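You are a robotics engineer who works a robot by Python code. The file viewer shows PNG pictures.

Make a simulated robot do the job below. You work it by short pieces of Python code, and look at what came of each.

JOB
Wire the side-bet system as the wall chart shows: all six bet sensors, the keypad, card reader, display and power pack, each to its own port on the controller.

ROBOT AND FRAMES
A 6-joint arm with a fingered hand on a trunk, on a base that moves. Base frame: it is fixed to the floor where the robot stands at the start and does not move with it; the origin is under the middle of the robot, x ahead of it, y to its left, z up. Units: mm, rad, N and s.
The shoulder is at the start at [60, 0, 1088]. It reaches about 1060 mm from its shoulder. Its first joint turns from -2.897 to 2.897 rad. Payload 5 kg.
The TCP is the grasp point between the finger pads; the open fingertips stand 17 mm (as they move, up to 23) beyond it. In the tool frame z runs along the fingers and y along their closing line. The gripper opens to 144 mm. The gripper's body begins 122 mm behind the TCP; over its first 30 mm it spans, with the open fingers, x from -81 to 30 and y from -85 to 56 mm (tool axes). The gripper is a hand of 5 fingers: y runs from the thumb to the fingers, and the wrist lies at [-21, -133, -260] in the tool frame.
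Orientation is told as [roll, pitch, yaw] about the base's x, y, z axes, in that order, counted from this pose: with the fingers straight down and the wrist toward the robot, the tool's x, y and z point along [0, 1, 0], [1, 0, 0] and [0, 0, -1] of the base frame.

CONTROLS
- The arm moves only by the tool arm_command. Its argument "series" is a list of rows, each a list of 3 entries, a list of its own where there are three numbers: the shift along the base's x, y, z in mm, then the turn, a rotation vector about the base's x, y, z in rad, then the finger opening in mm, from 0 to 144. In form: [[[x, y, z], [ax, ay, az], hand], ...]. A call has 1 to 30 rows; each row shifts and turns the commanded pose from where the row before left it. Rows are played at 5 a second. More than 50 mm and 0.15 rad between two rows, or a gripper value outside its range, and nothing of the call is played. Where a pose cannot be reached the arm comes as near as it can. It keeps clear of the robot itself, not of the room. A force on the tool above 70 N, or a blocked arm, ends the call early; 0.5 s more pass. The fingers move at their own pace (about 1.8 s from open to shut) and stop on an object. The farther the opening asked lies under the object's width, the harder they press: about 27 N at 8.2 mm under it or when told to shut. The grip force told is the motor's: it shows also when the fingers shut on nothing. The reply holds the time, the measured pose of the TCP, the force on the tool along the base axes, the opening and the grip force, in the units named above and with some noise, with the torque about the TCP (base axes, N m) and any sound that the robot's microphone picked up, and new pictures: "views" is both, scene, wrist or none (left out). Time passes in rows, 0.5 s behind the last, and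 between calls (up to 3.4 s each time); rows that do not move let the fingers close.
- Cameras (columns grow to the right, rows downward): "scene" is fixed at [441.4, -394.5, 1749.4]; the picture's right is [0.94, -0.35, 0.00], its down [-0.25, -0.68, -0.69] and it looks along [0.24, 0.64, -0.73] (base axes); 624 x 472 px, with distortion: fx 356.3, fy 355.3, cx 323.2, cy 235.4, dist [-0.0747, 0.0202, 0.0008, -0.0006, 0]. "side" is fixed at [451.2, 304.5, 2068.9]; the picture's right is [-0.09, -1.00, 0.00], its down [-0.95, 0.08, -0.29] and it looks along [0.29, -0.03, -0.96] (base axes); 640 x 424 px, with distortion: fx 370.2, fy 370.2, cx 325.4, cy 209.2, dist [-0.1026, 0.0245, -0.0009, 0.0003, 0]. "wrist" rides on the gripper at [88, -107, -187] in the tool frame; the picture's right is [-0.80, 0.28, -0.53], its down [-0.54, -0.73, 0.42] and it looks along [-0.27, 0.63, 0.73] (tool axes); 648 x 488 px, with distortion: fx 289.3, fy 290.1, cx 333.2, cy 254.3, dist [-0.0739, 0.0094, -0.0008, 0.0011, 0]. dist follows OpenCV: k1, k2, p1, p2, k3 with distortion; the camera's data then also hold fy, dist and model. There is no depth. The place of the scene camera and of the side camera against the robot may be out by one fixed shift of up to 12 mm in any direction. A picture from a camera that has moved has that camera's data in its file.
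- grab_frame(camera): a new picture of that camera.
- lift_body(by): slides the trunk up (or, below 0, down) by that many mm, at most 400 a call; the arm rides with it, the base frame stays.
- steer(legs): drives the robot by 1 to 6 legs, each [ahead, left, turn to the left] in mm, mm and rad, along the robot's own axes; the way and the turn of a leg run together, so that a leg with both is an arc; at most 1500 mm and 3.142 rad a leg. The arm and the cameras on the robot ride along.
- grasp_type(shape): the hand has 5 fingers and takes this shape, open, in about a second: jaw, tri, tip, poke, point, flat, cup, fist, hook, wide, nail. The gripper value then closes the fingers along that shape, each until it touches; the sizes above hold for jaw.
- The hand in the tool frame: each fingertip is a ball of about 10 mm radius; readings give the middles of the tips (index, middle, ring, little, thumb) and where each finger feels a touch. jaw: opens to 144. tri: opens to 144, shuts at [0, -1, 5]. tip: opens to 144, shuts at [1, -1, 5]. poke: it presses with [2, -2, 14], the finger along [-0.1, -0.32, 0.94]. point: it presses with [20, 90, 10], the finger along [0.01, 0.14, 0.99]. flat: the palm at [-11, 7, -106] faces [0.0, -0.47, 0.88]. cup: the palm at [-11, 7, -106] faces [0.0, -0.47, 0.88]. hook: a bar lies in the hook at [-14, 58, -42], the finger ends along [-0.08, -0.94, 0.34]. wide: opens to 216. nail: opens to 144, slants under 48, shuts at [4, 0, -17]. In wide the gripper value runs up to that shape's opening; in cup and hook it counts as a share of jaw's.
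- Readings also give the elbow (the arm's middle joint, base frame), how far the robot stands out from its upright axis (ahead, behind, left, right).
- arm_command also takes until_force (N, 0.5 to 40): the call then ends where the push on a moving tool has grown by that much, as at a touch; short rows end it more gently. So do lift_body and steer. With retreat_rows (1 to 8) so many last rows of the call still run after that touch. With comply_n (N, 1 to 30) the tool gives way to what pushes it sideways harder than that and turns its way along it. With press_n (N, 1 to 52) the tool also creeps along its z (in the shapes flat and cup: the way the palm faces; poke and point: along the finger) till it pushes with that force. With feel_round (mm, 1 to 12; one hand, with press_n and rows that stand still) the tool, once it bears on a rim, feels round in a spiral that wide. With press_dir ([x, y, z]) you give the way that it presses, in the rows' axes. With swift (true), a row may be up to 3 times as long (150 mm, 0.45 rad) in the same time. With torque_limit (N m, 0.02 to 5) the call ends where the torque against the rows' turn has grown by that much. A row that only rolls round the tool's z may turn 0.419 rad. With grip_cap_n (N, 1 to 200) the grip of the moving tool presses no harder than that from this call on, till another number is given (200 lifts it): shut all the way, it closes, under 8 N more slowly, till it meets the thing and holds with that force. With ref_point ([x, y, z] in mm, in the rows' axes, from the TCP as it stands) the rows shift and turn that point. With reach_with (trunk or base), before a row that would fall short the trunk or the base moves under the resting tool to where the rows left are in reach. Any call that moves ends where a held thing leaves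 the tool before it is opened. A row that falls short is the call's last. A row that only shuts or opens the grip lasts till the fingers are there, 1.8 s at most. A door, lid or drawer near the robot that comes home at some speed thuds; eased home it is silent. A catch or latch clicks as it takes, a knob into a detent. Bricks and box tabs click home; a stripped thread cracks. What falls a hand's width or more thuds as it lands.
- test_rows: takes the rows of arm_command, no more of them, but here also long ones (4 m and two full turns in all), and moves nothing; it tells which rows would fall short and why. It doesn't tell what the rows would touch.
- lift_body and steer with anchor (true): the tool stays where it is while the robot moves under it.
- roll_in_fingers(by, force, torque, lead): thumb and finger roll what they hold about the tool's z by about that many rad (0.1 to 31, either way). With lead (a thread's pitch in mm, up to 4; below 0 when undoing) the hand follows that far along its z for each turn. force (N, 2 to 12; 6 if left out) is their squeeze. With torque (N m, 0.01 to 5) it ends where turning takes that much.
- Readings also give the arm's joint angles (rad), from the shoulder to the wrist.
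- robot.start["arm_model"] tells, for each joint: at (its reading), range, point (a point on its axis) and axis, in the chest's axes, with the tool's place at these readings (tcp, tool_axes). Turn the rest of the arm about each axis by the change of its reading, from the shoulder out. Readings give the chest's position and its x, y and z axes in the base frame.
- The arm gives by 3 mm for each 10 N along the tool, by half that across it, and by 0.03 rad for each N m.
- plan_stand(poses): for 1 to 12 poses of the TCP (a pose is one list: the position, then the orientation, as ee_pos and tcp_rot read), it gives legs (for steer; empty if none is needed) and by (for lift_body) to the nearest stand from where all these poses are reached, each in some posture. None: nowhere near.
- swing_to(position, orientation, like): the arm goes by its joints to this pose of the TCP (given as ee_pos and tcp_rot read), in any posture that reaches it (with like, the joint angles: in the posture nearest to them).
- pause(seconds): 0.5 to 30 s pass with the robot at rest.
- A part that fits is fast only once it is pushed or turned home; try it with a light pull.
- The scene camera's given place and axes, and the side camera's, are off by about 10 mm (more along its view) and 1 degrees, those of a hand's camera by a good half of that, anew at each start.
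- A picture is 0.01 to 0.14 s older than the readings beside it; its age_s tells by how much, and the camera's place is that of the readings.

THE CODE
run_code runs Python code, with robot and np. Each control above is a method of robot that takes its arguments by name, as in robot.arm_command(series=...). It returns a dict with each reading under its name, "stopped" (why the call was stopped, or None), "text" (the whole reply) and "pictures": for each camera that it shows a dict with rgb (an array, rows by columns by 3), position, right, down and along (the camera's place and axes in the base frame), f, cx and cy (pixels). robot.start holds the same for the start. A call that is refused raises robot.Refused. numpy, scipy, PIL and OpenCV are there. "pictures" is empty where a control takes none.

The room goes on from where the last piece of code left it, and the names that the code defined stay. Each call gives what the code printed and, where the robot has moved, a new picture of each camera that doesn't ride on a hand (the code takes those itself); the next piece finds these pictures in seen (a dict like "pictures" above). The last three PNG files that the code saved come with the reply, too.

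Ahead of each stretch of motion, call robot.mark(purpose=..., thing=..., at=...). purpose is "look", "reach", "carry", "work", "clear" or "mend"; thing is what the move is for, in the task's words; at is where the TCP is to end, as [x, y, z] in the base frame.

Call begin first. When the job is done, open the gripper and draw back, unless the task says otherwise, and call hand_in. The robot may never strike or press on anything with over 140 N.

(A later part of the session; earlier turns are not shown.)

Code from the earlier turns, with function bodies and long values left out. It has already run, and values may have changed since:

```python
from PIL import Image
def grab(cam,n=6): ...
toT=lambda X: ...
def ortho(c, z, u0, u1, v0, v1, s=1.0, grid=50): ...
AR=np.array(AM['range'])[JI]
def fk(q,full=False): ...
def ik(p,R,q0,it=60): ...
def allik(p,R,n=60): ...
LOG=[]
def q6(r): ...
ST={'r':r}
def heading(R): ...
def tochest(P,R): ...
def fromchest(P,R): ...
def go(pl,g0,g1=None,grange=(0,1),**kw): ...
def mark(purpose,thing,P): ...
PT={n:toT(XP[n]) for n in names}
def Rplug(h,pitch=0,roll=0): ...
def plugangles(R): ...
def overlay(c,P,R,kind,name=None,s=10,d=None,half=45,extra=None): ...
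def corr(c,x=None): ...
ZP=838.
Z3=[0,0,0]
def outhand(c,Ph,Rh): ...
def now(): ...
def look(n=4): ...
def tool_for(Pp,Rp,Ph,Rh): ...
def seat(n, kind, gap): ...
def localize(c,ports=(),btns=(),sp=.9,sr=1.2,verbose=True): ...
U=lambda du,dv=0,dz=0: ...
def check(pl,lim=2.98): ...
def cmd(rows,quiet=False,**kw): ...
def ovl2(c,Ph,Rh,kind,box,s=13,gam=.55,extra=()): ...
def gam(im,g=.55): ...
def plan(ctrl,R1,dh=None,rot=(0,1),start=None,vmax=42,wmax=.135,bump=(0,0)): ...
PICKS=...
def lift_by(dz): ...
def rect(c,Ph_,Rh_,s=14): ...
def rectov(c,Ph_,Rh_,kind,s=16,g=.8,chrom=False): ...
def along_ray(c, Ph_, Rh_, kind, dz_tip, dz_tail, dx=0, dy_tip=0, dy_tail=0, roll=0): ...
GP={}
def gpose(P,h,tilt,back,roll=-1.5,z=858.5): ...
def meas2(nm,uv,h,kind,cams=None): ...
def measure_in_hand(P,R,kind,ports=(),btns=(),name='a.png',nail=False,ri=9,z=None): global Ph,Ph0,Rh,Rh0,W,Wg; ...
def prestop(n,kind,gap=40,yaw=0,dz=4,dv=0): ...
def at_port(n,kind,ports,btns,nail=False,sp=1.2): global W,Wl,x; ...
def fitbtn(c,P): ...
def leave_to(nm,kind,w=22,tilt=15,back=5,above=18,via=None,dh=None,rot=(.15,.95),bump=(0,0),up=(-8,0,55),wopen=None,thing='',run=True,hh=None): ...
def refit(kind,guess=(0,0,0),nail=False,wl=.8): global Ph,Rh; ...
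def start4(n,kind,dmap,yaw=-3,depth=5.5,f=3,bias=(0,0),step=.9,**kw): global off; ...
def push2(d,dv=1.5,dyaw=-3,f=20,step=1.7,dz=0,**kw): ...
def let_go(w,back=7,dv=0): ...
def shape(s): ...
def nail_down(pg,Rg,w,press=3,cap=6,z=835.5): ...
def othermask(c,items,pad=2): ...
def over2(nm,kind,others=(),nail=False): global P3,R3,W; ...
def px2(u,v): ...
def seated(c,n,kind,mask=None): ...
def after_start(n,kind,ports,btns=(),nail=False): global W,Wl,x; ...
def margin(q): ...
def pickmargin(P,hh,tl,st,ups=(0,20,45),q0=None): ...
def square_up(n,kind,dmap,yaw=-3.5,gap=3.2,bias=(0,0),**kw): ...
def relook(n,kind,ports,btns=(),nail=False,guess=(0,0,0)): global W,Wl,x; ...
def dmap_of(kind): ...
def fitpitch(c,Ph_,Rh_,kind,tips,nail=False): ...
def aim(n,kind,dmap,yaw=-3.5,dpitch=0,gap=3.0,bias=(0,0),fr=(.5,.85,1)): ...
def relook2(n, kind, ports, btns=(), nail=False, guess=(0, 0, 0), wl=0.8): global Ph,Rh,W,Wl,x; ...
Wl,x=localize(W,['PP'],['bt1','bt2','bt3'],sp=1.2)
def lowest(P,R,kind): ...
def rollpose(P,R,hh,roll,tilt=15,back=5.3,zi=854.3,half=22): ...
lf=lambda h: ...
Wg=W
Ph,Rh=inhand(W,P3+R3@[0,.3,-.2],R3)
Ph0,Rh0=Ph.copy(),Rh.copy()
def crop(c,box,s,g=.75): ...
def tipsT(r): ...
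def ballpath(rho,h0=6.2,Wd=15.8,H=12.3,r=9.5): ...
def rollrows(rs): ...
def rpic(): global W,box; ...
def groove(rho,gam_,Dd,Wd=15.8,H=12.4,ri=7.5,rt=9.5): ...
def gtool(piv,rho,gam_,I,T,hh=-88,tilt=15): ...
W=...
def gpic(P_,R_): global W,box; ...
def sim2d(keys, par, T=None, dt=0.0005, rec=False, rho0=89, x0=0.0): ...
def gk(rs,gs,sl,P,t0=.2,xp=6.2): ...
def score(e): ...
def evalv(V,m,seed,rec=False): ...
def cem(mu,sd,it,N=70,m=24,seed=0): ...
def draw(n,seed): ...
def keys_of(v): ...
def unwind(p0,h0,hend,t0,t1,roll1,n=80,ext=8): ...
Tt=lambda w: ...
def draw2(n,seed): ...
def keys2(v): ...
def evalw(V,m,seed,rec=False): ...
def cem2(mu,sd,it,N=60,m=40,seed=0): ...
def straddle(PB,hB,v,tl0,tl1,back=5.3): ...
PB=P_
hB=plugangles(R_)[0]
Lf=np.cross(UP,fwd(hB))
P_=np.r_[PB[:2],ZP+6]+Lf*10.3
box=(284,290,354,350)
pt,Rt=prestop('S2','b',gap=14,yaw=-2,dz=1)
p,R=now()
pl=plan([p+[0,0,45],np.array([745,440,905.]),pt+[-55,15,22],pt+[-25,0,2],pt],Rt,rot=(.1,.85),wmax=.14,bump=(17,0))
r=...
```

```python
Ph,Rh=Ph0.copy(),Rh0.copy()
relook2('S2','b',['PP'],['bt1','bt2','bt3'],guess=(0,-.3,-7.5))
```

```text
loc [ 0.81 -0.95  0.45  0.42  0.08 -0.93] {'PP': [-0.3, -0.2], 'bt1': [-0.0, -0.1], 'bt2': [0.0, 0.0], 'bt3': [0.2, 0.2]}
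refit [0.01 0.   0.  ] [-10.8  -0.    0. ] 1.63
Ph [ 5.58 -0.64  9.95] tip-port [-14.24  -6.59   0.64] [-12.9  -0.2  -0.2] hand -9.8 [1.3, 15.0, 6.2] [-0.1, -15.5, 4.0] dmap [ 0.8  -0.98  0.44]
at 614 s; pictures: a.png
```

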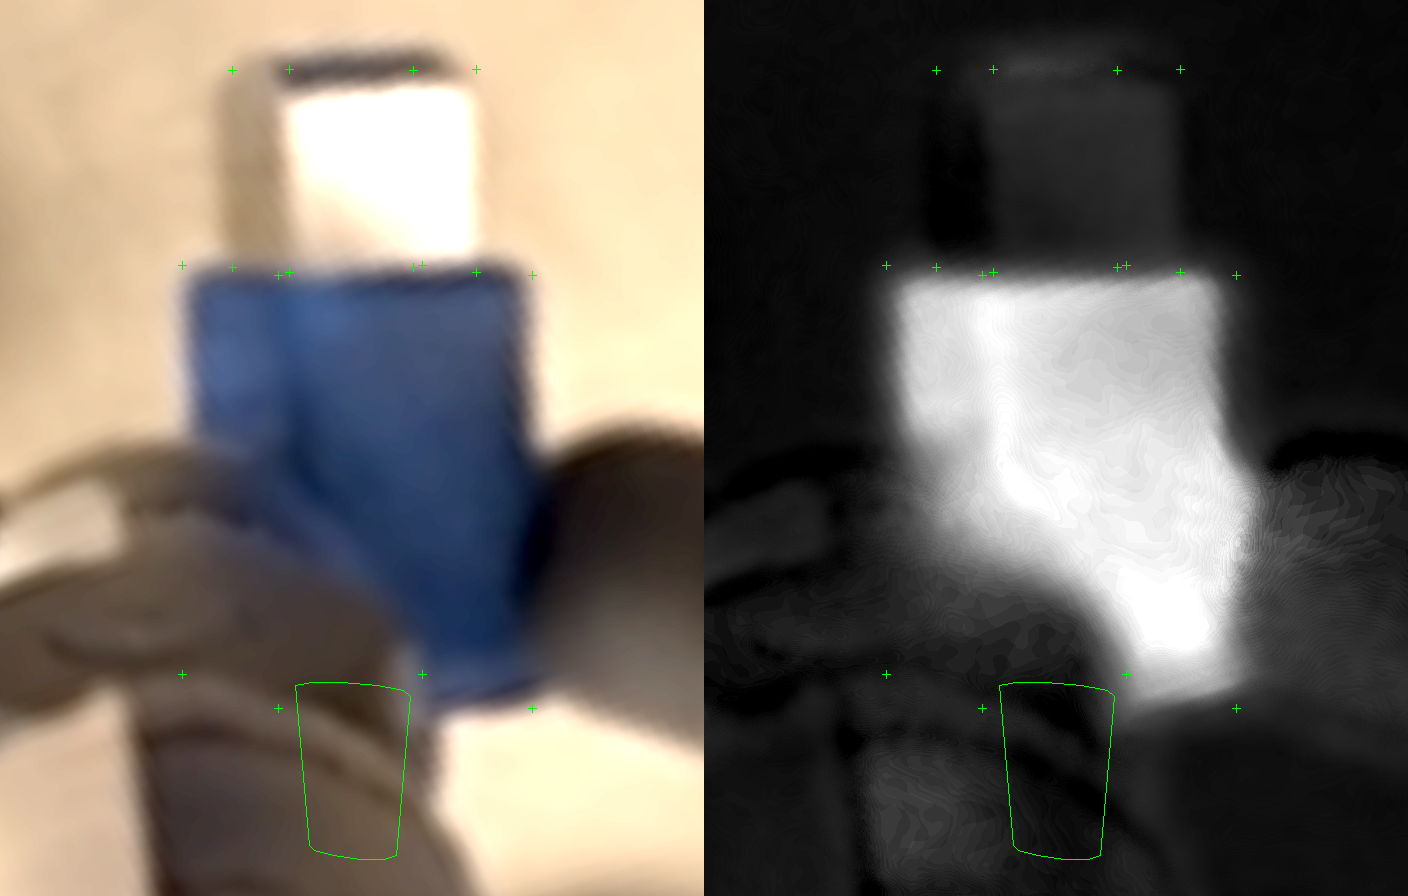

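```python
Ph,Rh=along_ray(W,Ph,Rh,'b',0,0,dy_tip=.6,dy_tail=-1.7)
def edges(c,Ph_,Rh_,s=16):
    im=rect(c,Ph_,Rh_,s).astype(float); ch=(im[...,2]-im[...,0])/im.sum(2); o={}
    def cross(v,a):
        lo,hi=v[:6].mean(),np.percentile(v[len(v)//2:],70); k=np.argmax(v>(lo+hi)/2); return a+k-1+((lo+hi)/2-v[k-1])/(v[k]-v[k-1]+1e-9)
    o['front']=[round(cross(ch[215:335,x-6:x+6].mean(1),215),0) for x in(215,235,255,310,360,410,460,495)]
    o['left']=[round(cross(ch[y-6:y+6,140:250].mean(0),140),0) for y in(310,350,390)]
    o['right']=[round(580-cross(ch[y-6:y+6,470:580].mean(0)[::-1],0),0) for y in(320,360,400,430)]
    return o
print('table',edges(Wg,Ph0,Rh0)); print('now  ',edges(W,Ph,Rh))
Image.fromarray(np.hstack([rectov(Wg,Ph0,Rh0,'b'),rectov(W,Ph,Rh,'b')])).save('a.png')
S=corr(grab('scene',12)); P_,R_=outhand(Wl,Ph,Rh); Image.fromarray(overlay(S,P_,R_,'b',s=16,half=18)).save('b.png'); print(P_+R_@[25.65,0,0]-PT['S2'],plugangles(R_))
```

```text
table {'front': [np.float64(262.0), np.float64(264.0), np.float64(270.0), np.float64(282.0), np.float64(282.0), np.float64(282.0), np.float64(283.0), np.float64(287.0)], 'left': [np.float64(189.0), np.float64(187.0), np.float64(185.0)], 'right': [np.float64(528.0), np.float64(529.0), np.float64(527.0), np.float64(526.0)]}
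now   {'front': [np.float64(269.0), np.float64(268.0), np.float64(271.0), np.float64(278.0), np.float64(278.0), np.float64(280.0), np.float64(281.0), np.float64(280.0)], 'left': [np.float64(189.0), np.float64(185.0), np.float64(187.0)], 'right': [np.float64(515.0), np.float64(511.0), np.float64(512.0), np.float64(511.0)]}
[-14.14  -6.     0.64] [-9.79 -0.19 -0.19]
at 614 s; pictures: a.png, b.png
```

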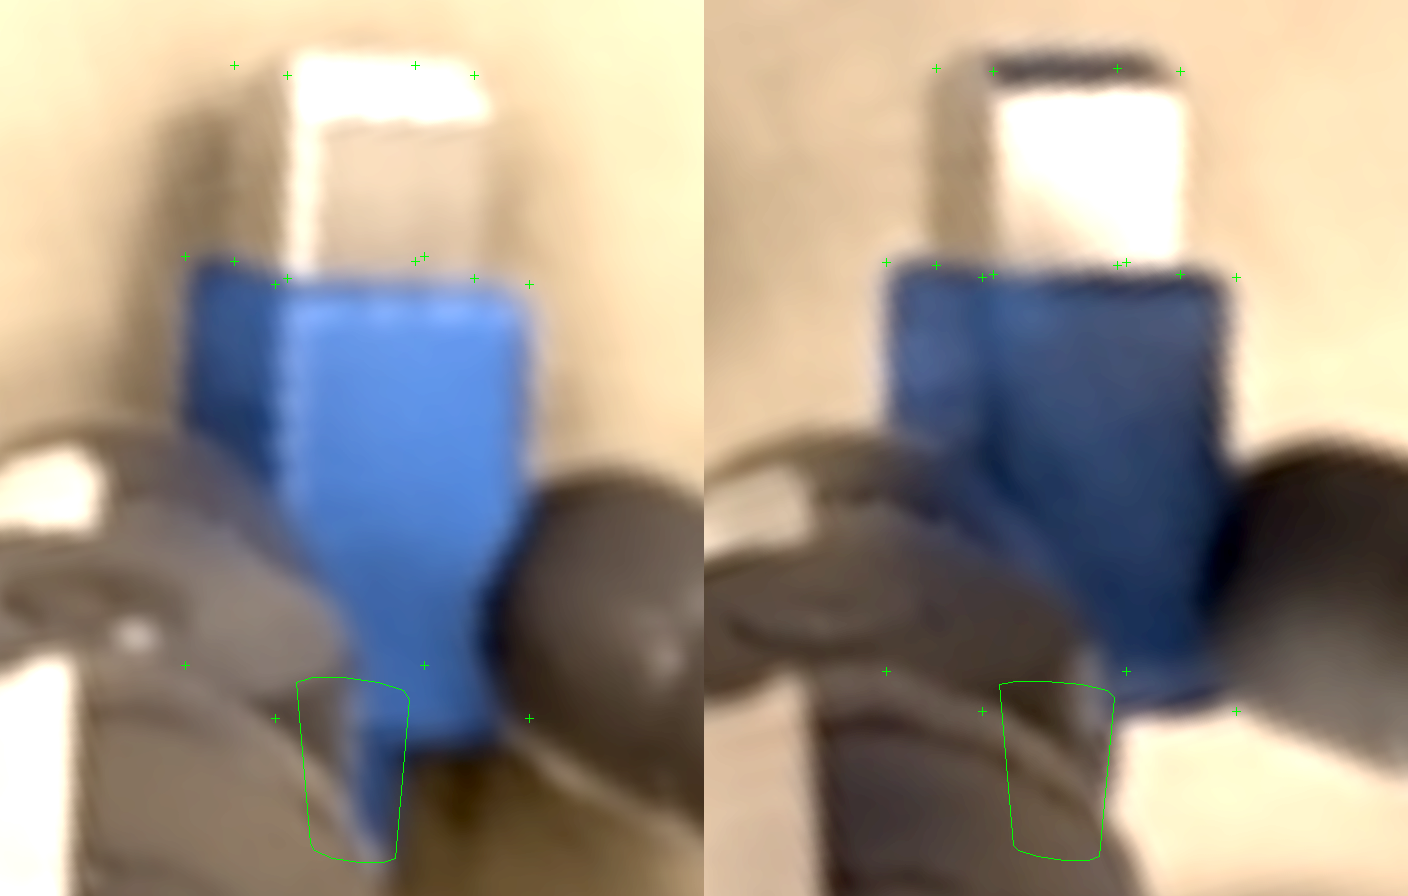

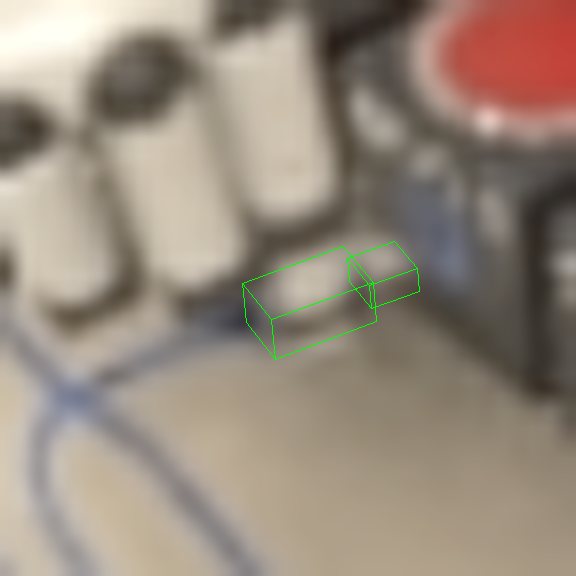

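```python
dmap=dmap_of('b'); mark('carry','Seat 2 plug',prestop('S2','b',4,-3,0)[0])
r=cmd(aim('S2','b',dmap,yaw=-3,gap=4.5,bias=(-.5,-.4),fr=(.3,.65,.9,1)),grip_cap_n=14)
W=look(16); Wl,x=localize(W,['PP'],['bt1','bt2','bt3'],sp=1.2); print(edges(W,Ph,Rh),r['fingertips'][0],r['fingertips'][4])
P_,R_=outhand(Wl,Ph,Rh); print(P_+R_@[25.65,0,0]-PT['S2'],plugangles(R_),dmap_of('b'))
Image.fromarray(np.hstack([rectov(W,Ph,Rh,'b'),rectov(W,Ph,Rh,'b',chrom=True)])).save('a.png')
```

```text
move tip [ 9.64  5.62 -1.04] turn [0.  0.  6.7]
t 615.0 stop None | tcp [833.49 352.24 886.  ] h -3.08 z-axis [14.65 -2.88] | [-0.5, -0.7, 0.2] [-0.01, 0.0, -0.02] 9.2 6.1 q [-0.43  0.39  1.81 -1.18  1.44  2.11]
    ['touch: [[0.5, 8.7, 5.0], -, -, -, [1.3, -8.1, 4.6]]', "joints allow a turn about the tool's z of: [1.92, -1.571]"]
loc [ 0.46 -1.12  1.17  0.69 -0.18 -1.34] {'PP': [0.1, -0.7], 'bt1': [-0.1, -0.0], 'bt2': [0.1, 0.1], 'bt3': [0.0, 0.2]}
{'front': [np.float64(263.0), np.float64(256.0), np.float64(255.0), np.float64(260.0), np.float64(266.0), np.float64(268.0), np.float64(270.0), np.float64(274.0)], 'left': [np.float64(201.0), np.float64(197.0), np.float64(197.0)], 'right': [np.float64(526.0), np.float64(524.0), np.float64(521.0), np.float64(517.0)]} [1.3, 15.7, 5.3] [1.1, -16.1, 4.4]
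[-4.95  0.69  0.31] [-3.14 -0.05  0.1 ] [ 0.46 -1.16  1.17]
at 615 s; pictures: scene, side, a.png
```

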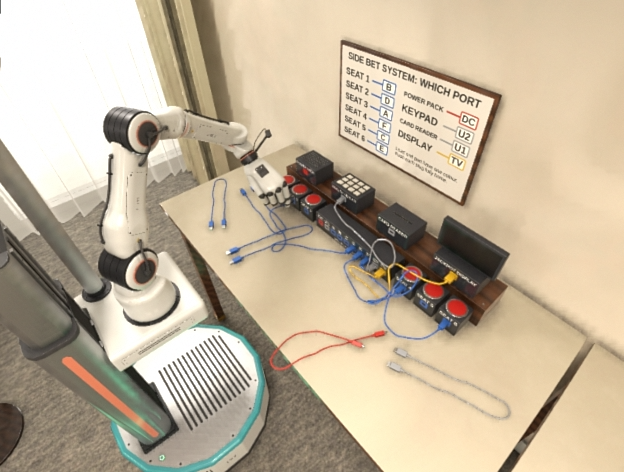

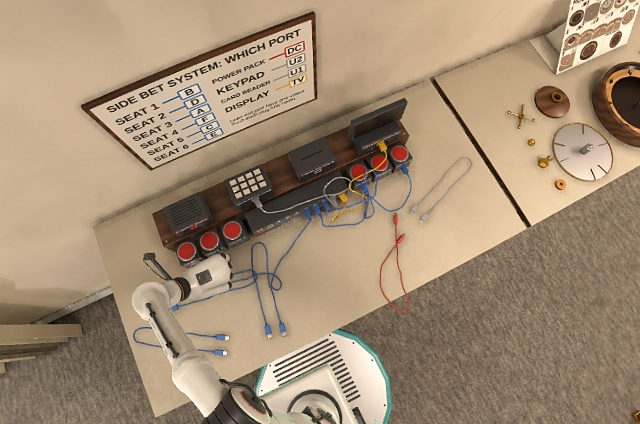

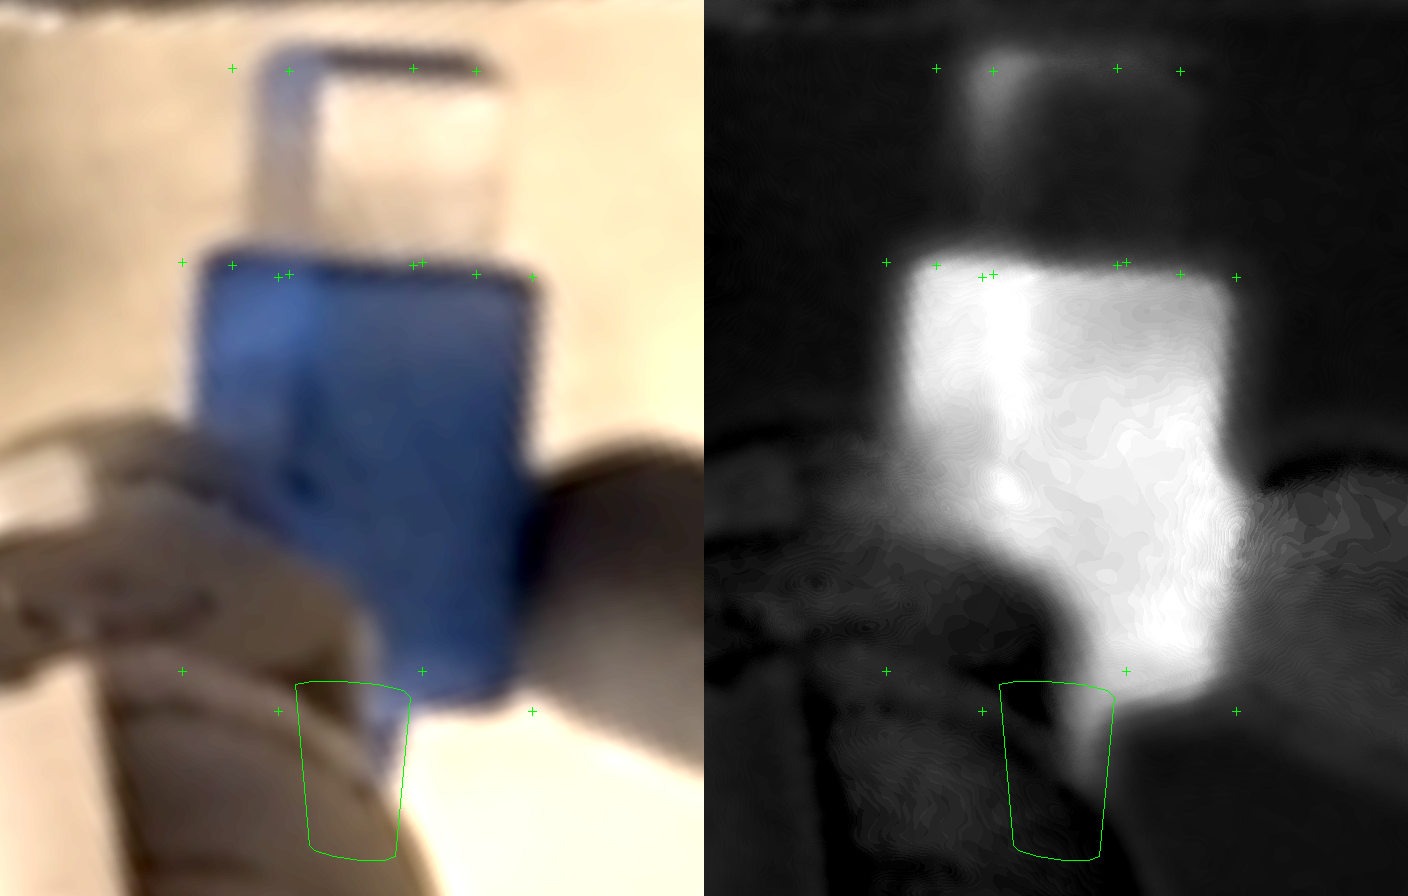

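```python
Ph,Rh=along_ray(W,Ph,Rh,'b',0,0,dx=.7,dy_tip=-1.75,dy_tail=.25); dmap=(dmap_of('b')+dmap)/2
Image.fromarray(rectov(W,Ph,Rh,'b')).save('a.png')
mark('work','Seat 2 plug',tool_for(seat('S2','b',-12.5),Rplug(0),Ph,Rh)[0])
r=start4('S2','b',dmap,yaw=-4,depth=6,bias=(-.4,-.6)); print(r.get('touch'))
after_start('S2','b',['PP'],['bt1','bt2','bt3'])
```

```text
tip-port [-4.2 -1.  -0.1] yaw -5.7 first step [ 1.2   0.7  -0.54]
t 617.7 stop stopped in row 11: the force on the tool changed by as much as was asked; the commanded pose now lies on the row's line, as far along as the tool got | tcp [841.18 351.29 886.07] h -1.36 z-axis [14.7  -2.44] | [-0.5, -1.5, 0.1] [-0.02, 0.04, -0.02] 10.4 11.4 q [-0.42  0.39  1.8  -1.18  1.42  2.09]
    ['touch: [[0.7, 8.8, 5.0], -, -, -, [-0.2, -8.1, 5.6]]', "joints allow a turn about the tool's z of: [1.92, -1.571]", "stopped in row 11: the force on the tool changed by as much as was asked; the commanded pose now lies on the row's line, as far along as the tool got"]
   rows 12 force [-1.  -1.2  0.1] tip-port [ 3.7 -1.8  0.6] [0.5, 15.4, 5.9] [-0.1, -15.9, 3.7]
[[0.7, 8.8, 5.0], None, None, None, [-0.2, -8.1, 5.6]]
loc [-0.54 -1.11  0.21  0.6  -0.03 -1.11] {'PP': [-0.1, -0.6], 'bt1': [-0.1, -0.1], 'bt2': [0.1, 0.1], 'bt3': [0.1, 0.3]}
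at 618 s; pictures: scene, side, a.png, c.png
```

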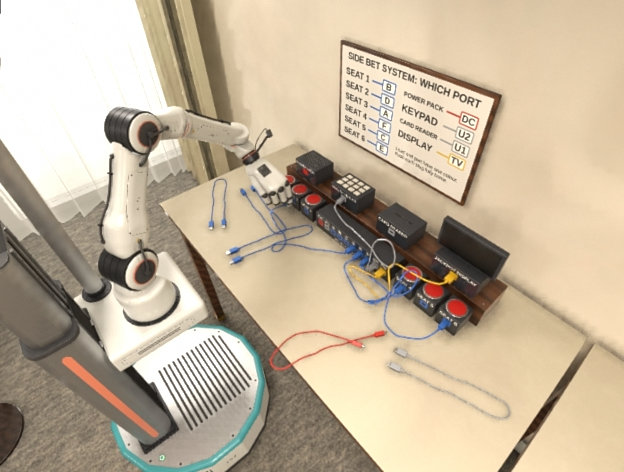

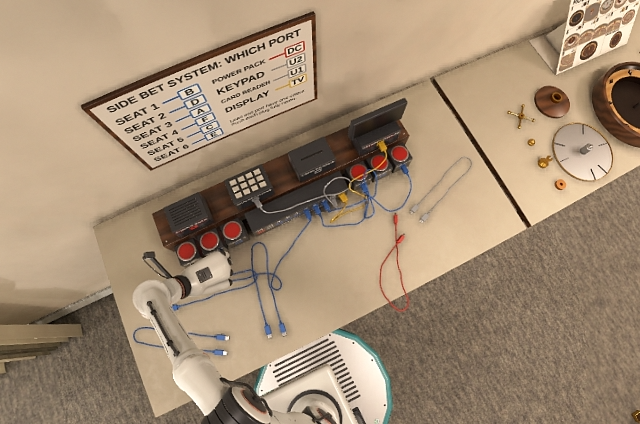

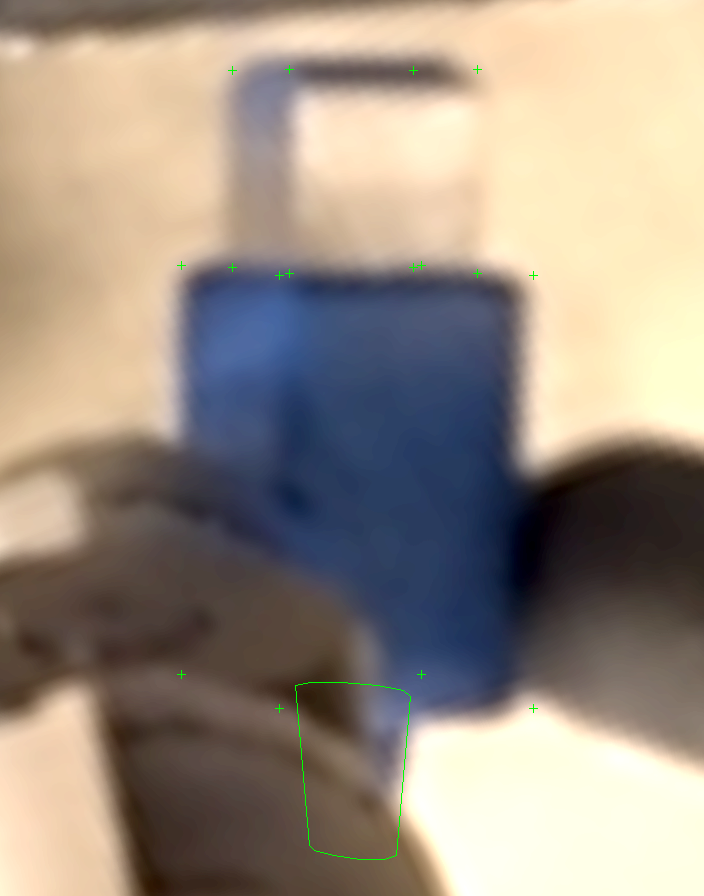

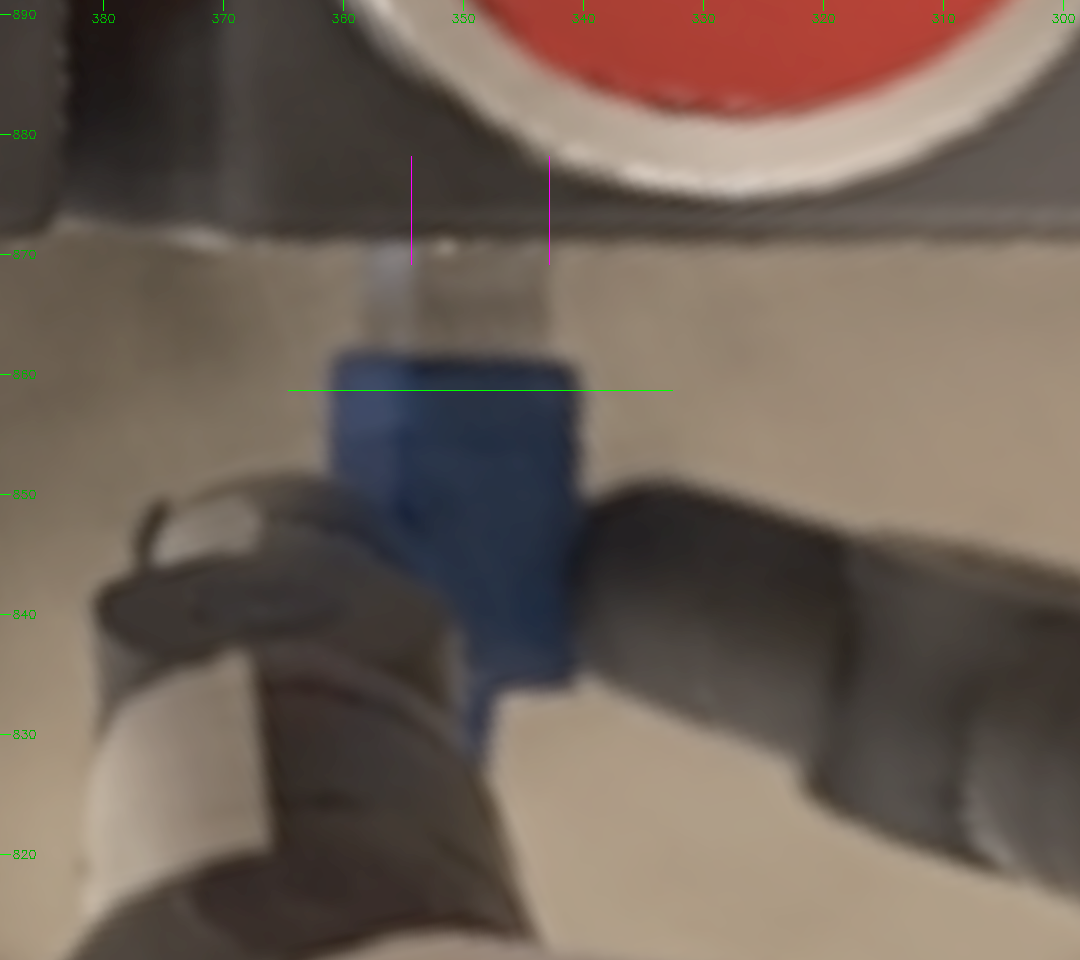

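```python
cap=None
for i,(rows,kw,r) in enumerate(LOG):
    cap=kw.get('grip_cap_n',cap)
    if 'snap' in r['text']:
        print('t%.1f'%r['time'],r['shape'],'cap',cap,'rows',len(rows),toT(np.sum([x[0] for x in rows],0)).round(1),'F',toT(r['wrist_force']).round(1),'grip',r['grip_force'],'prev grip',LOG[i-1][2]['grip_force'],(r['stopped'] or '')[:22],r['fingertips'][0],r['fingertips'][4])
```

```text
t27.9 tip cap 200 rows 10 [12. -0.  0.] F [-9.5  1.6  3. ] grip 27.6 prev grip 27.0  [1.6, 12.7, 6.1] [-0.9, -16.3, 4.0]
t71.2 nail cap 20 rows 7 [ 9.8 -0.   0. ] F [-10.5   0.3   2.7] grip 20.1 prev grip 19.6  [4.8, 15.8, -15.7] [1.1, -16.0, -18.8]
t93.2 nail cap 18 rows 8 [11.7 -0.   0. ] F [-11.5  -0.2   1.4] grip 18.0 prev grip 18.2  [5.2, 14.1, -15.9] [1.5, -17.5, -18.9]
t247.2 nail cap 20 rows 7 [10.4  0.   0. ] F [-13.3   0.5   1.6] grip 20.0 prev grip 19.5  [4.8, 16.2, -16.0] [1.9, -19.1, -17.8]
t291.0 tip cap 200 rows 3 [3. 0. 0.] F [-16.    1.2   2.3] grip 26.4 prev grip 27.1  [0.1, 15.1, 6.0] [-2.6, -15.1, 3.0]
t371.1 tip cap 9 rows 5 [6.  0.7 0. ] F [-15.8  -2.4  -0.5] grip 8.7 prev grip 9.2  [1.9, 9.8, 6.1] [-0.9, -11.6, 3.5]
t405.4 tip cap 200 rows 9 [13.  0.  0.] F [-5.6 -1.  -0.8] grip 27.2 prev grip 10.0 stopped in row 9: the  [1.9, 10.7, 5.2] [0.7, -9.3, 2.9]
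t426.8 tip cap 200 rows 11 [17.5  1.7 -0.4] F [-13.5  -3.    3.5] grip 26.9 prev grip 22.1  [0.9, 16.5, 6.3] [-3.3, -14.0, 2.6]
t469.7 tip cap 200 rows 10 [16.5  1.3 -0.4] F [-13.3  -1.8   2. ] grip 26.8 prev grip 19.0  [0.4, 14.4, 5.7] [-1.2, -15.5, 3.5]
at 618 s; pictures: none, as the robot has not moved
```

```python
r=push2(16.5,dv=.6,dyaw=-1.0,dz=-.5,grip_cap_n=21); print(r.get('touch'))
after_start('S2','b',['PP'],['bt1','bt2','bt3'])
```

```text
t 620.2 stop None | tcp [856.54 351.81 885.37] h -2.39 z-axis [14.63 -2.7 ] | [-10.0, -7.0, 1.7] [-0.03, 0.0, -0.11] 10.2 21.3 q [-0.41  0.43  1.74 -1.18  1.44  2.07]
    ['touch: [[1.7, 9.2, 6.7], -, -, -, [-1.1, -6.4, 4.3]]', "joints allow a turn about the tool's z of: [1.92, -1.571]", 'heard: snap']
   force [-11.8  -2.9   1.7] [3.4, 16.0, 6.3] [-0.3, -14.6, 4.3] SNAP
[[1.7, 9.2, 6.7], None, None, None, [-1.1, -6.4, 4.3]]
loc [-0.97 -1.3  -0.    0.61 -0.   -5.57] {'PP': [-0.1, -0.8], 'bt1': [-0.1, -0.1], 'bt2': [0.1, 0.2], 'bt3': [0.2, 0.3]}
at 620 s; pictures: scene, side, c.png
```

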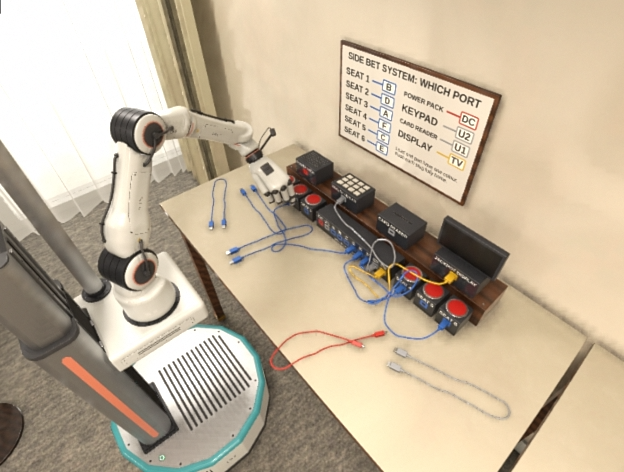

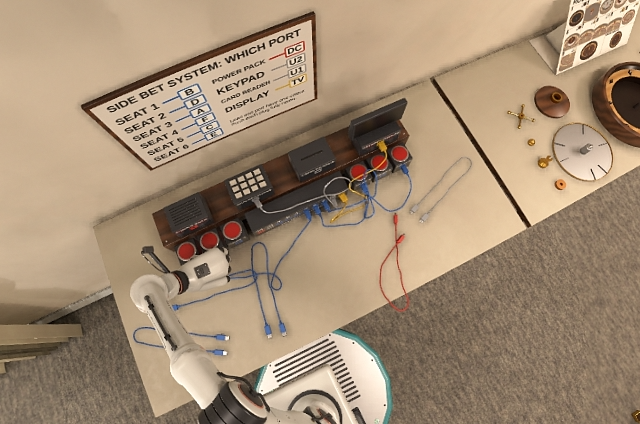

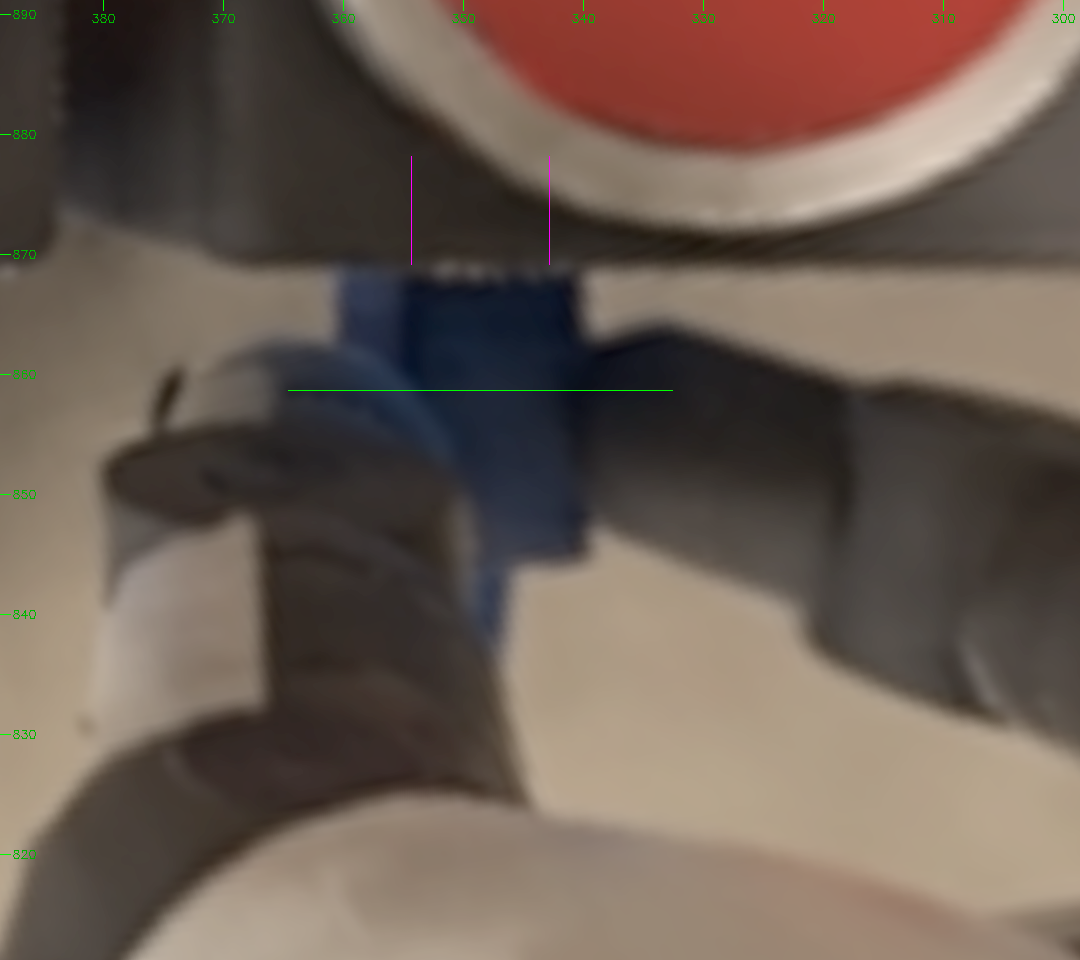

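```python
S=corr(grab('scene',12)); D=corr(grab('side',12))
Image.fromarray(gam(ortho(D,847,480,1010,-620,800,1.1,grid=50),.9)).save('b.png')
Image.fromarray(gam(ortho(S,847,480,1010,-620,800,1.1,grid=50),1.3)).save('c.png')
print(PICKS)
```

```text
{'ra': ((650, -225), -65, 0, 'PP'), 'rb': ((720, -240), -33, 0, 'DC'), 'g2a': ((722, -321), 107, 0, 'CR'), 'g2b': ((678, -338), 108, 0, 'U1'), 'b3a': ((792, 120), -140, 15, 'S2'), 'b4a': ((579, 298), 170, 15, 'C'), 'b4b': ((562, 255), 178, 15, 'S5'), 'b2a': ((816, 546), 82, 15, 'S1'), 'b2b': ((771, 553), 86, 15, 'B'), 'b1a': ((620, 446), -120, 15, 'S3'), 'b1b': ((580, 470), -118, 15, 'A')}
at 620 s; pictures: b.png, c.png
```

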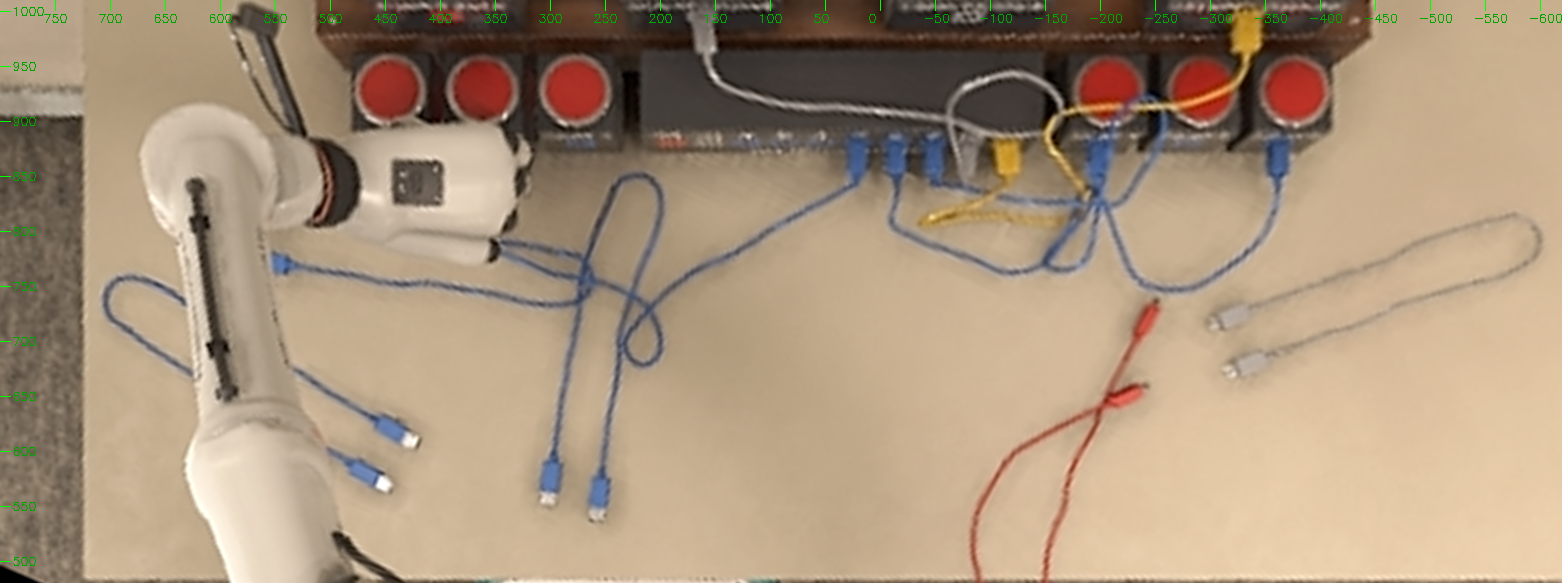

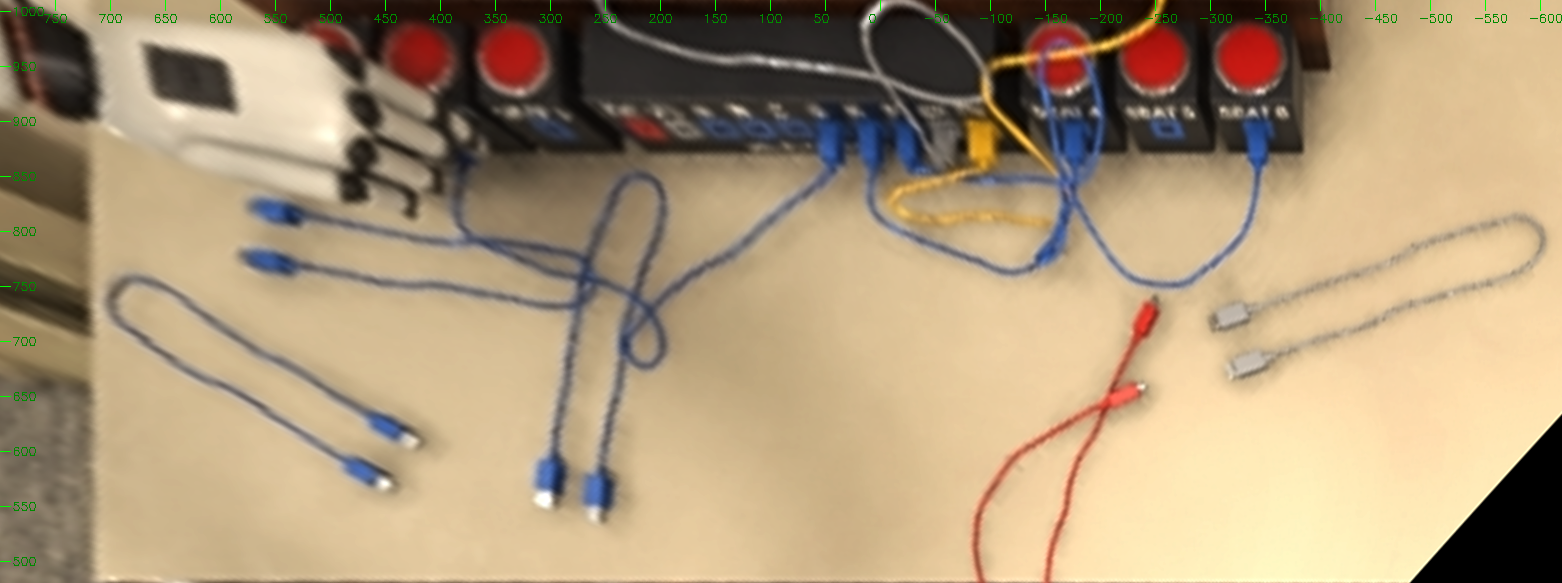

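```python
ims=[meas2('b1a',(620,446),-120,'b'),meas2('b1b',(580,470),-118,'b')]
print(toT(ST['r']['chest position']),AR)
for nm in('b1a','b1b'):
  P,Rp=GP[nm]; hP=plugangles(Rp)[0]
  for v_ in(281,380,480):
    for z_ in(1024,1100,1175):
        st=(214,v_,z_); o=[]
        for dh in(0,10,20):
            m_,q=pickmargin(P,hP+dh,15,st); o.append('%.2f'%m_)
        print(nm,st,o,q.round(2))
```

```text
b1a [619.9 444.  850.3] [-121.6   -0.     0. ] 0.95
b1b [580.8 468.3 850.3] [-121.2   -0.     0. ] 1.14
[ 216.    282.85 1024.3 ] [[-2.86  2.86]
 [-1.47  2.06]
 [ 0.03  2.57]
 [-2.86  2.86]
 [-2.86  2.86]
 [-3.    3.  ]]
b1a (214, 281, 1024) ['-1.00', '-1.00', '-1.00'] [-0.43  0.42  1.71 -0.51  2.09  3.  ]
b1a (214, 281, 1100) ['-1.00', '-1.00', '-1.00'] [-0.43  0.53  1.76 -0.39  1.87  3.  ]
b1a (214, 281, 1175) ['-1.00', '-1.00', '-1.00'] [-0.43  0.66  1.76 -0.31  1.68  3.  ]
b1a (214, 380, 1024) ['-1.00', '-1.00', '-1.00'] [-0.25  0.34  1.83 -0.61  2.06  2.97]
b1a (214, 380, 1100) ['-1.00', '-1.00', '-1.00'] [-0.25  0.45  1.87 -0.49  1.83  3.  ]
b1a (214, 380, 1175) ['-1.00', '-1.00', '-1.00'] [-0.25  0.6   1.88 -0.4   1.64  3.  ]
b1a (214, 480, 1024) ['-1.00', '0.02', '0.11'] [-0.06  0.3   1.88 -0.73  2.05  2.82]
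b1a (214, 480, 1100) ['-1.00', '-1.00', '0.00'] [-0.06  0.42  1.93 -0.61  1.81  2.94]
b1a (214, 480, 1175) ['-1.00', '-1.00', '-1.00'] [-0.06  0.57  1.93 -0.52  1.61  3.  ]
b1b (214, 281, 1024) ['-1.00', '-1.00', '-1.00'] [-0.51  0.36  1.8  -0.43  2.03  3.  ]
b1b (214, 281, 1100) ['-1.00', '-1.00', '-1.00'] [-0.51  0.47  1.84 -0.32  1.81  3.  ]
b1b (214, 281, 1175) ['-1.00', '-1.00', '-1.00'] [-0.51  0.61  1.85 -0.23  1.62  3.  ]
b1b (214, 380, 1024) ['-1.00', '-1.00', '-1.00'] [-0.33  0.26  1.94 -0.54  2.01  3.  ]
b1b (214, 380, 1100) ['-1.00', '-1.00', '-1.00'] [-0.33  0.39  1.98 -0.42  1.77  3.  ]
b1b (214, 380, 1175) ['-1.00', '-1.00', '-1.00'] [-0.33  0.54  1.99 -0.33  1.57  3.  ]
b1b (214, 480, 1024) ['-1.00', '-1.00', '0.04'] [-0.12  0.21  2.01 -0.67  2.    2.89]
b1b (214, 480, 1100) ['-1.00', '-1.00', '-1.00'] [-0.12  0.34  2.05 -0.54  1.75  3.  ]
b1b (214, 480, 1175) ['-1.00', '-1.00', '-1.00'] [-0.12  0.5   2.06 -0.45  1.54  3.  ]
at 620 s; pictures: none, as the robot has not moved
```

```python
neg=[(r['time'],q6(r).round(2).tolist()) for _,_,r in LOG if q6(r)[4]<-.1]; print(len(neg),neg[:3],neg[-3:])
st=toT(ST['r']['chest position']); qf=np.array([-.43,.42,1.71,2.63,-2.09,-.14])
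for nm in('b1a','b1b'):
    P,Rp=GP[nm]; pg,Rg=gpose(P,plugangles(Rp)[0],15,5.3,-1,858.8); q,e=ik(*tochest(pg,Rg),qf,80); print(nm,q.round(2),round(e,2),round(margin(q),2))
for n in('C','S5','S1','B'):
    pt,Rt=tool_for(seat(n,'b',-12),Rplug(0),Ph,Rh); q,e=ik(*tochest(pt,Rt),np.array([-.6,.5,1.6,1.9,-1.5,-1]),80); print(n,q.round(2),round(e,2),round(margin(q),2))
P,Rp=GP['b1a']; pg,Rg=gpose(P,plugangles(Rp)[0],15,5.3,-1,858.8); qb=ik(*tochest(pg+[0,0,70],Rg),qf,80)[0]; p,R=now(); qa=ik(*tochest(p+[-70,10,70],R),q6(ST['r']))[0]; print(qa.round(2),qb.round(2))
for s in np.linspace(0,1,11):
    pp,RR=fromchest(*fk(qa+(qb-qa)*s)); print(round(s,1),pp.round(0),'z',RR[:,2].round(2),'h %.0f'%heading(RR))
```

```text
0 [] []
b1a [-1.4  -0.01  1.54  2.86 -2.86  3.  ] 916.42 0.0
b1b [-1.54 -0.09  1.57  2.86 -2.86  3.  ] 921.36 0.0
C [ 0.18  0.3   1.94  2.39 -0.88 -0.78] 0.0 0.47
S5 [ 0.71  0.67  1.37  2.64 -0.63 -1.59] 0.0 0.22
S1 [-0.54  0.47  1.68  2.82 -1.48 -0.21] 0.03 0.05
B [ 0.11  0.29  1.95  2.41 -0.93 -0.72] 0.0 0.45
[-0.48  0.2   1.88 -1.2   1.58  2.  ] [-1.33 -0.16  1.49  2.86 -2.86  3.  ]
0.0 [787. 362. 955.] z [ 0.26 -0.05 -0.97] h -2
0.1 [817. 531. 967.] z [ 0.34  0.42 -0.84] h 1
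0.2 [ 828.  695. 1054.] z [ 0.39  0.79 -0.48] h -7
0.3 [ 821.  804. 1203.] z [0.41 0.91 0.03] h -25
0.4 [ 807.  825. 1367.] z [0.43 0.75 0.51] h -45
0.5 [ 789.  766. 1494.] z [0.47 0.37 0.81] h -60
0.6 [ 765.  666. 1555.] z [ 0.49 -0.08  0.87] h -72
0.7 [ 727.  565. 1554.] z [ 0.49 -0.44  0.75] h -88
0.8 [ 670.  490. 1528.] z [ 0.46 -0.66  0.59] h -110
0.9 [ 606.  445. 1512.] z [ 0.44 -0.75  0.49] h -128
1.0 [ 559.  423. 1524.] z [ 0.5  -0.72  0.48] h -134
at 620 s; pictures: none, as the robot has not moved
```

```python
for nm in('b1a','b1b'):
    P,Rp=GP[nm]; pg,Rg=gpose(P,plugangles(Rp)[0],15,5.3,-1,858.8); pc,Rc=tochest(pg,Rg)
    for q in allik(pg-st,Rg): print(nm,np.round(q,2),round(margin(q),2))
for n in('C','S5'):
    pt,Rt=tool_for(seat(n,'b',-12),Rplug(0),Ph,Rh)
    for q in allik(pt-st,Rt): print(n,np.round(q,2),round(margin(q),2))
print(robot.start['arm_model'])
```

```text
b1a [-0.32  0.46  1.78 -2.2  -1.86  1.43] 0.66
b1a [-0.32  0.46  1.78 -0.24  1.86 -2.89] 0.11
b1b [-0.39  0.39  1.88 -2.2  -1.79  1.43] 0.67
b1b [-0.39  0.39  1.88 -0.17  1.79 -2.83] 0.17
C [ 0.18  0.3   1.94  2.39 -0.88 -0.78] 0.47
C [ 0.18  0.3   1.94 -1.21  0.88  1.9 ] 0.63
S5 [ 0.71  0.67  1.37  2.64 -0.63 -1.59] 0.23
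S5 [ 0.71  0.67  1.37 -0.83  0.63  1.23] 1.19
{'at': [0.62779, -0.244, 0.0, 2.0567, 0.22951, 0.98576, -1.1294], 'range': [[-2.86234, 2.86234], [-1.46608, 2.05949], [0.0, 0.0], [0.03491, 2.56563], [-2.86234, 2.86234], [-2.86234, 2.86234], [-3.00197, 3.00197]], 'point': [[59.7, 0.0, -171.4], [59.6, 0.0, 0.3], [38.9, 15.0, 103.2], [21.1, 27.9, 353.0], [131.9, -52.5, 359.5], [351.1, -211.6, 292.8], [393.2, -211.6, 236.9]], 'axis': [[0.0003, 0.0, -1.0], [0.5874, 0.8093, 0.0002], [0.0, 0.0, 0.0], [0.5874, 0.8093, 0.0002], [0.7858, -0.5703, -0.2393], [0.9265, 0.3694, 0.0718], [0.6019, -0.0003, -0.7986]], 'slides': [False, False, False, False, False, False, False], 'tcp': [484.4, -190.4, 32.6], 'tool_axes': [[0.0005, 1.0, -0.0001], [1.0, -0.0005, 0.0001], [0.0001, -0.0001, -1.0]]}
at 620 s; pictures: none, as the robot has not moved
```

```python
Image.fromarray(np.hstack([meas2('b2a',(816,546),82,'b',[S]),meas2('b2b',(771,553),86,'b',[S])])).save('b.png')
for bump in((0,0),(12,0),(0,-15),(-10,0)):
    print(bump,end=' '); pl=leave_to('b2a','b',w=22,run=False,bump=bump,up=(-35,0,25))
P,Rp=GP['b2a']; pg,Rg=gpose(P,plugangles(Rp)[0],15,5.3,-1,858.8)
for z_ in(940,980,1024):
    print(z_,[np.round(q,2) for q in allik(pg-np.r_[st[:2],z_],Rg)])
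```

```text
b2a [814.9 541.1 850.3] [82. -0.  0.] 0.97
b2b [769.6 546.3 850.3] [80. -0.  0.] 0.88
(0, 0) rows 13 maxerr 0.0 max dq 0.16 qmax [-0.41  0.43  2.13 -0.84  1.46  2.08] qmin [-0.53  0.11  1.74 -1.19  0.26  1.29] end [-0.44  0.18  2.13 -0.91  0.26  1.38]
(12, 0) rows 14 maxerr 0.0 max dq 0.13 qmax [-0.4   0.43  2.13 -0.7   1.46  2.08] qmin [-0.46  0.14  1.74 -1.18  0.26  1.2 ] end [-0.44  0.18  2.13 -0.91  0.26  1.38]
(0, -15) rows 14 maxerr 0.0 max dq 0.20 qmax [-0.41  0.43  2.13 -0.84  1.48  2.08] qmin [-0.56  0.14  1.74 -1.18  0.26  1.29] end [-0.44  0.18  2.13 -0.91  0.26  1.38]
(-10, 0) rows 14 maxerr 0.0 max dq 0.27 qmax [-0.41  0.43  2.17 -0.86  1.47  2.08] qmin [-0.62  0.11  1.74 -1.45  0.26  1.31] end [-0.44  0.18  2.13 -0.91  0.26  1.38]
940 [array([-0.44,  0.07,  2.06,  2.75, -0.41, -1.96]), array([-0.44,  0.07,  2.06, -0.6 ,  0.41,  0.98])]
980 [array([-0.44,  0.13,  2.11,  2.55, -0.31, -1.8 ]), array([-0.44,  0.13,  2.11, -0.75,  0.31,  1.18])]
1024 [array([-0.44,  0.21,  2.14,  2.19, -0.23, -1.47]), array([-0.44,  0.21,  2.14, -1.07,  0.23,  1.56])]
at 620 s; pictures: b.png
```

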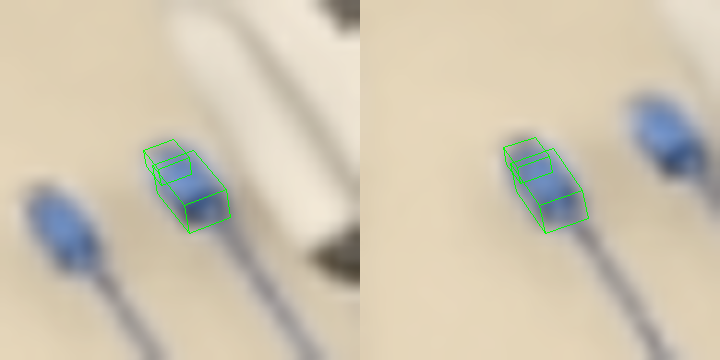

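```python
r=let_go(21,back=6,dv=-.8); p,R=now()
pa=pg+[0,0,18+70]; pl=plan([p+[-35,0,20],p+[-45,60,70],pa+[-10,-40,5],pa],Rg,rot=(.2,.97),wmax=.145,bump=(6,0))
if check(pl):
    mark('reach','Seat 1 plug',pg); r=go(pl,21,22); r=lift_by(-70); over2('b2a','b',[('b2b','b')])
```

```text
t 621.3 stop None | tcp [850.98 351.36 885.6 ] h -2.39 z-axis [14.61 -2.67] | [1.3, 0.1, 0.4] [0.01, -0.02, -0.01] 17.2 0.0 q [-0.41  0.42  1.76 -1.18  1.43  2.08]
    ["joints allow a turn about the tool's z of: [1.92, -1.571]"]
rows 14 maxerr 0.0 max dq 0.15 qmax [-0.41  0.42  2.09 -0.57  1.48  2.08] qmin [-0.48  0.02  1.76 -1.18  0.42  0.94] end [-0.44  0.06  2.06 -0.59  0.42  0.96]
t 624.6 stop None | tcp [815.1  533.88 946.2 ] h 82.05 z-axis [ 3.   14.51] | [0.2, 0.2, 0.3] [-0.02, 0.02, 0.0] 22.0 0.1 q [-0.44  0.07  2.06 -0.59  0.42  0.96]
    ["joints allow a turn about the tool's z of: [3.491, 0.0]"]
t 626.0 stop None | tcp [815.21 534.17 875.58] h 82.06 z-axis [ 2.97 14.51] | [-0.1, 0.4, -0.1] [0.02, 0.0, -0.03] 22.0 0.0 q [-0.44  0.07  2.06 -0.59  0.41  0.97]
over [816.35 546.05 849.96] [80.67 -0.    0.  ] 0.66
at 626 s; pictures: scene, side, c.png, a.png
```

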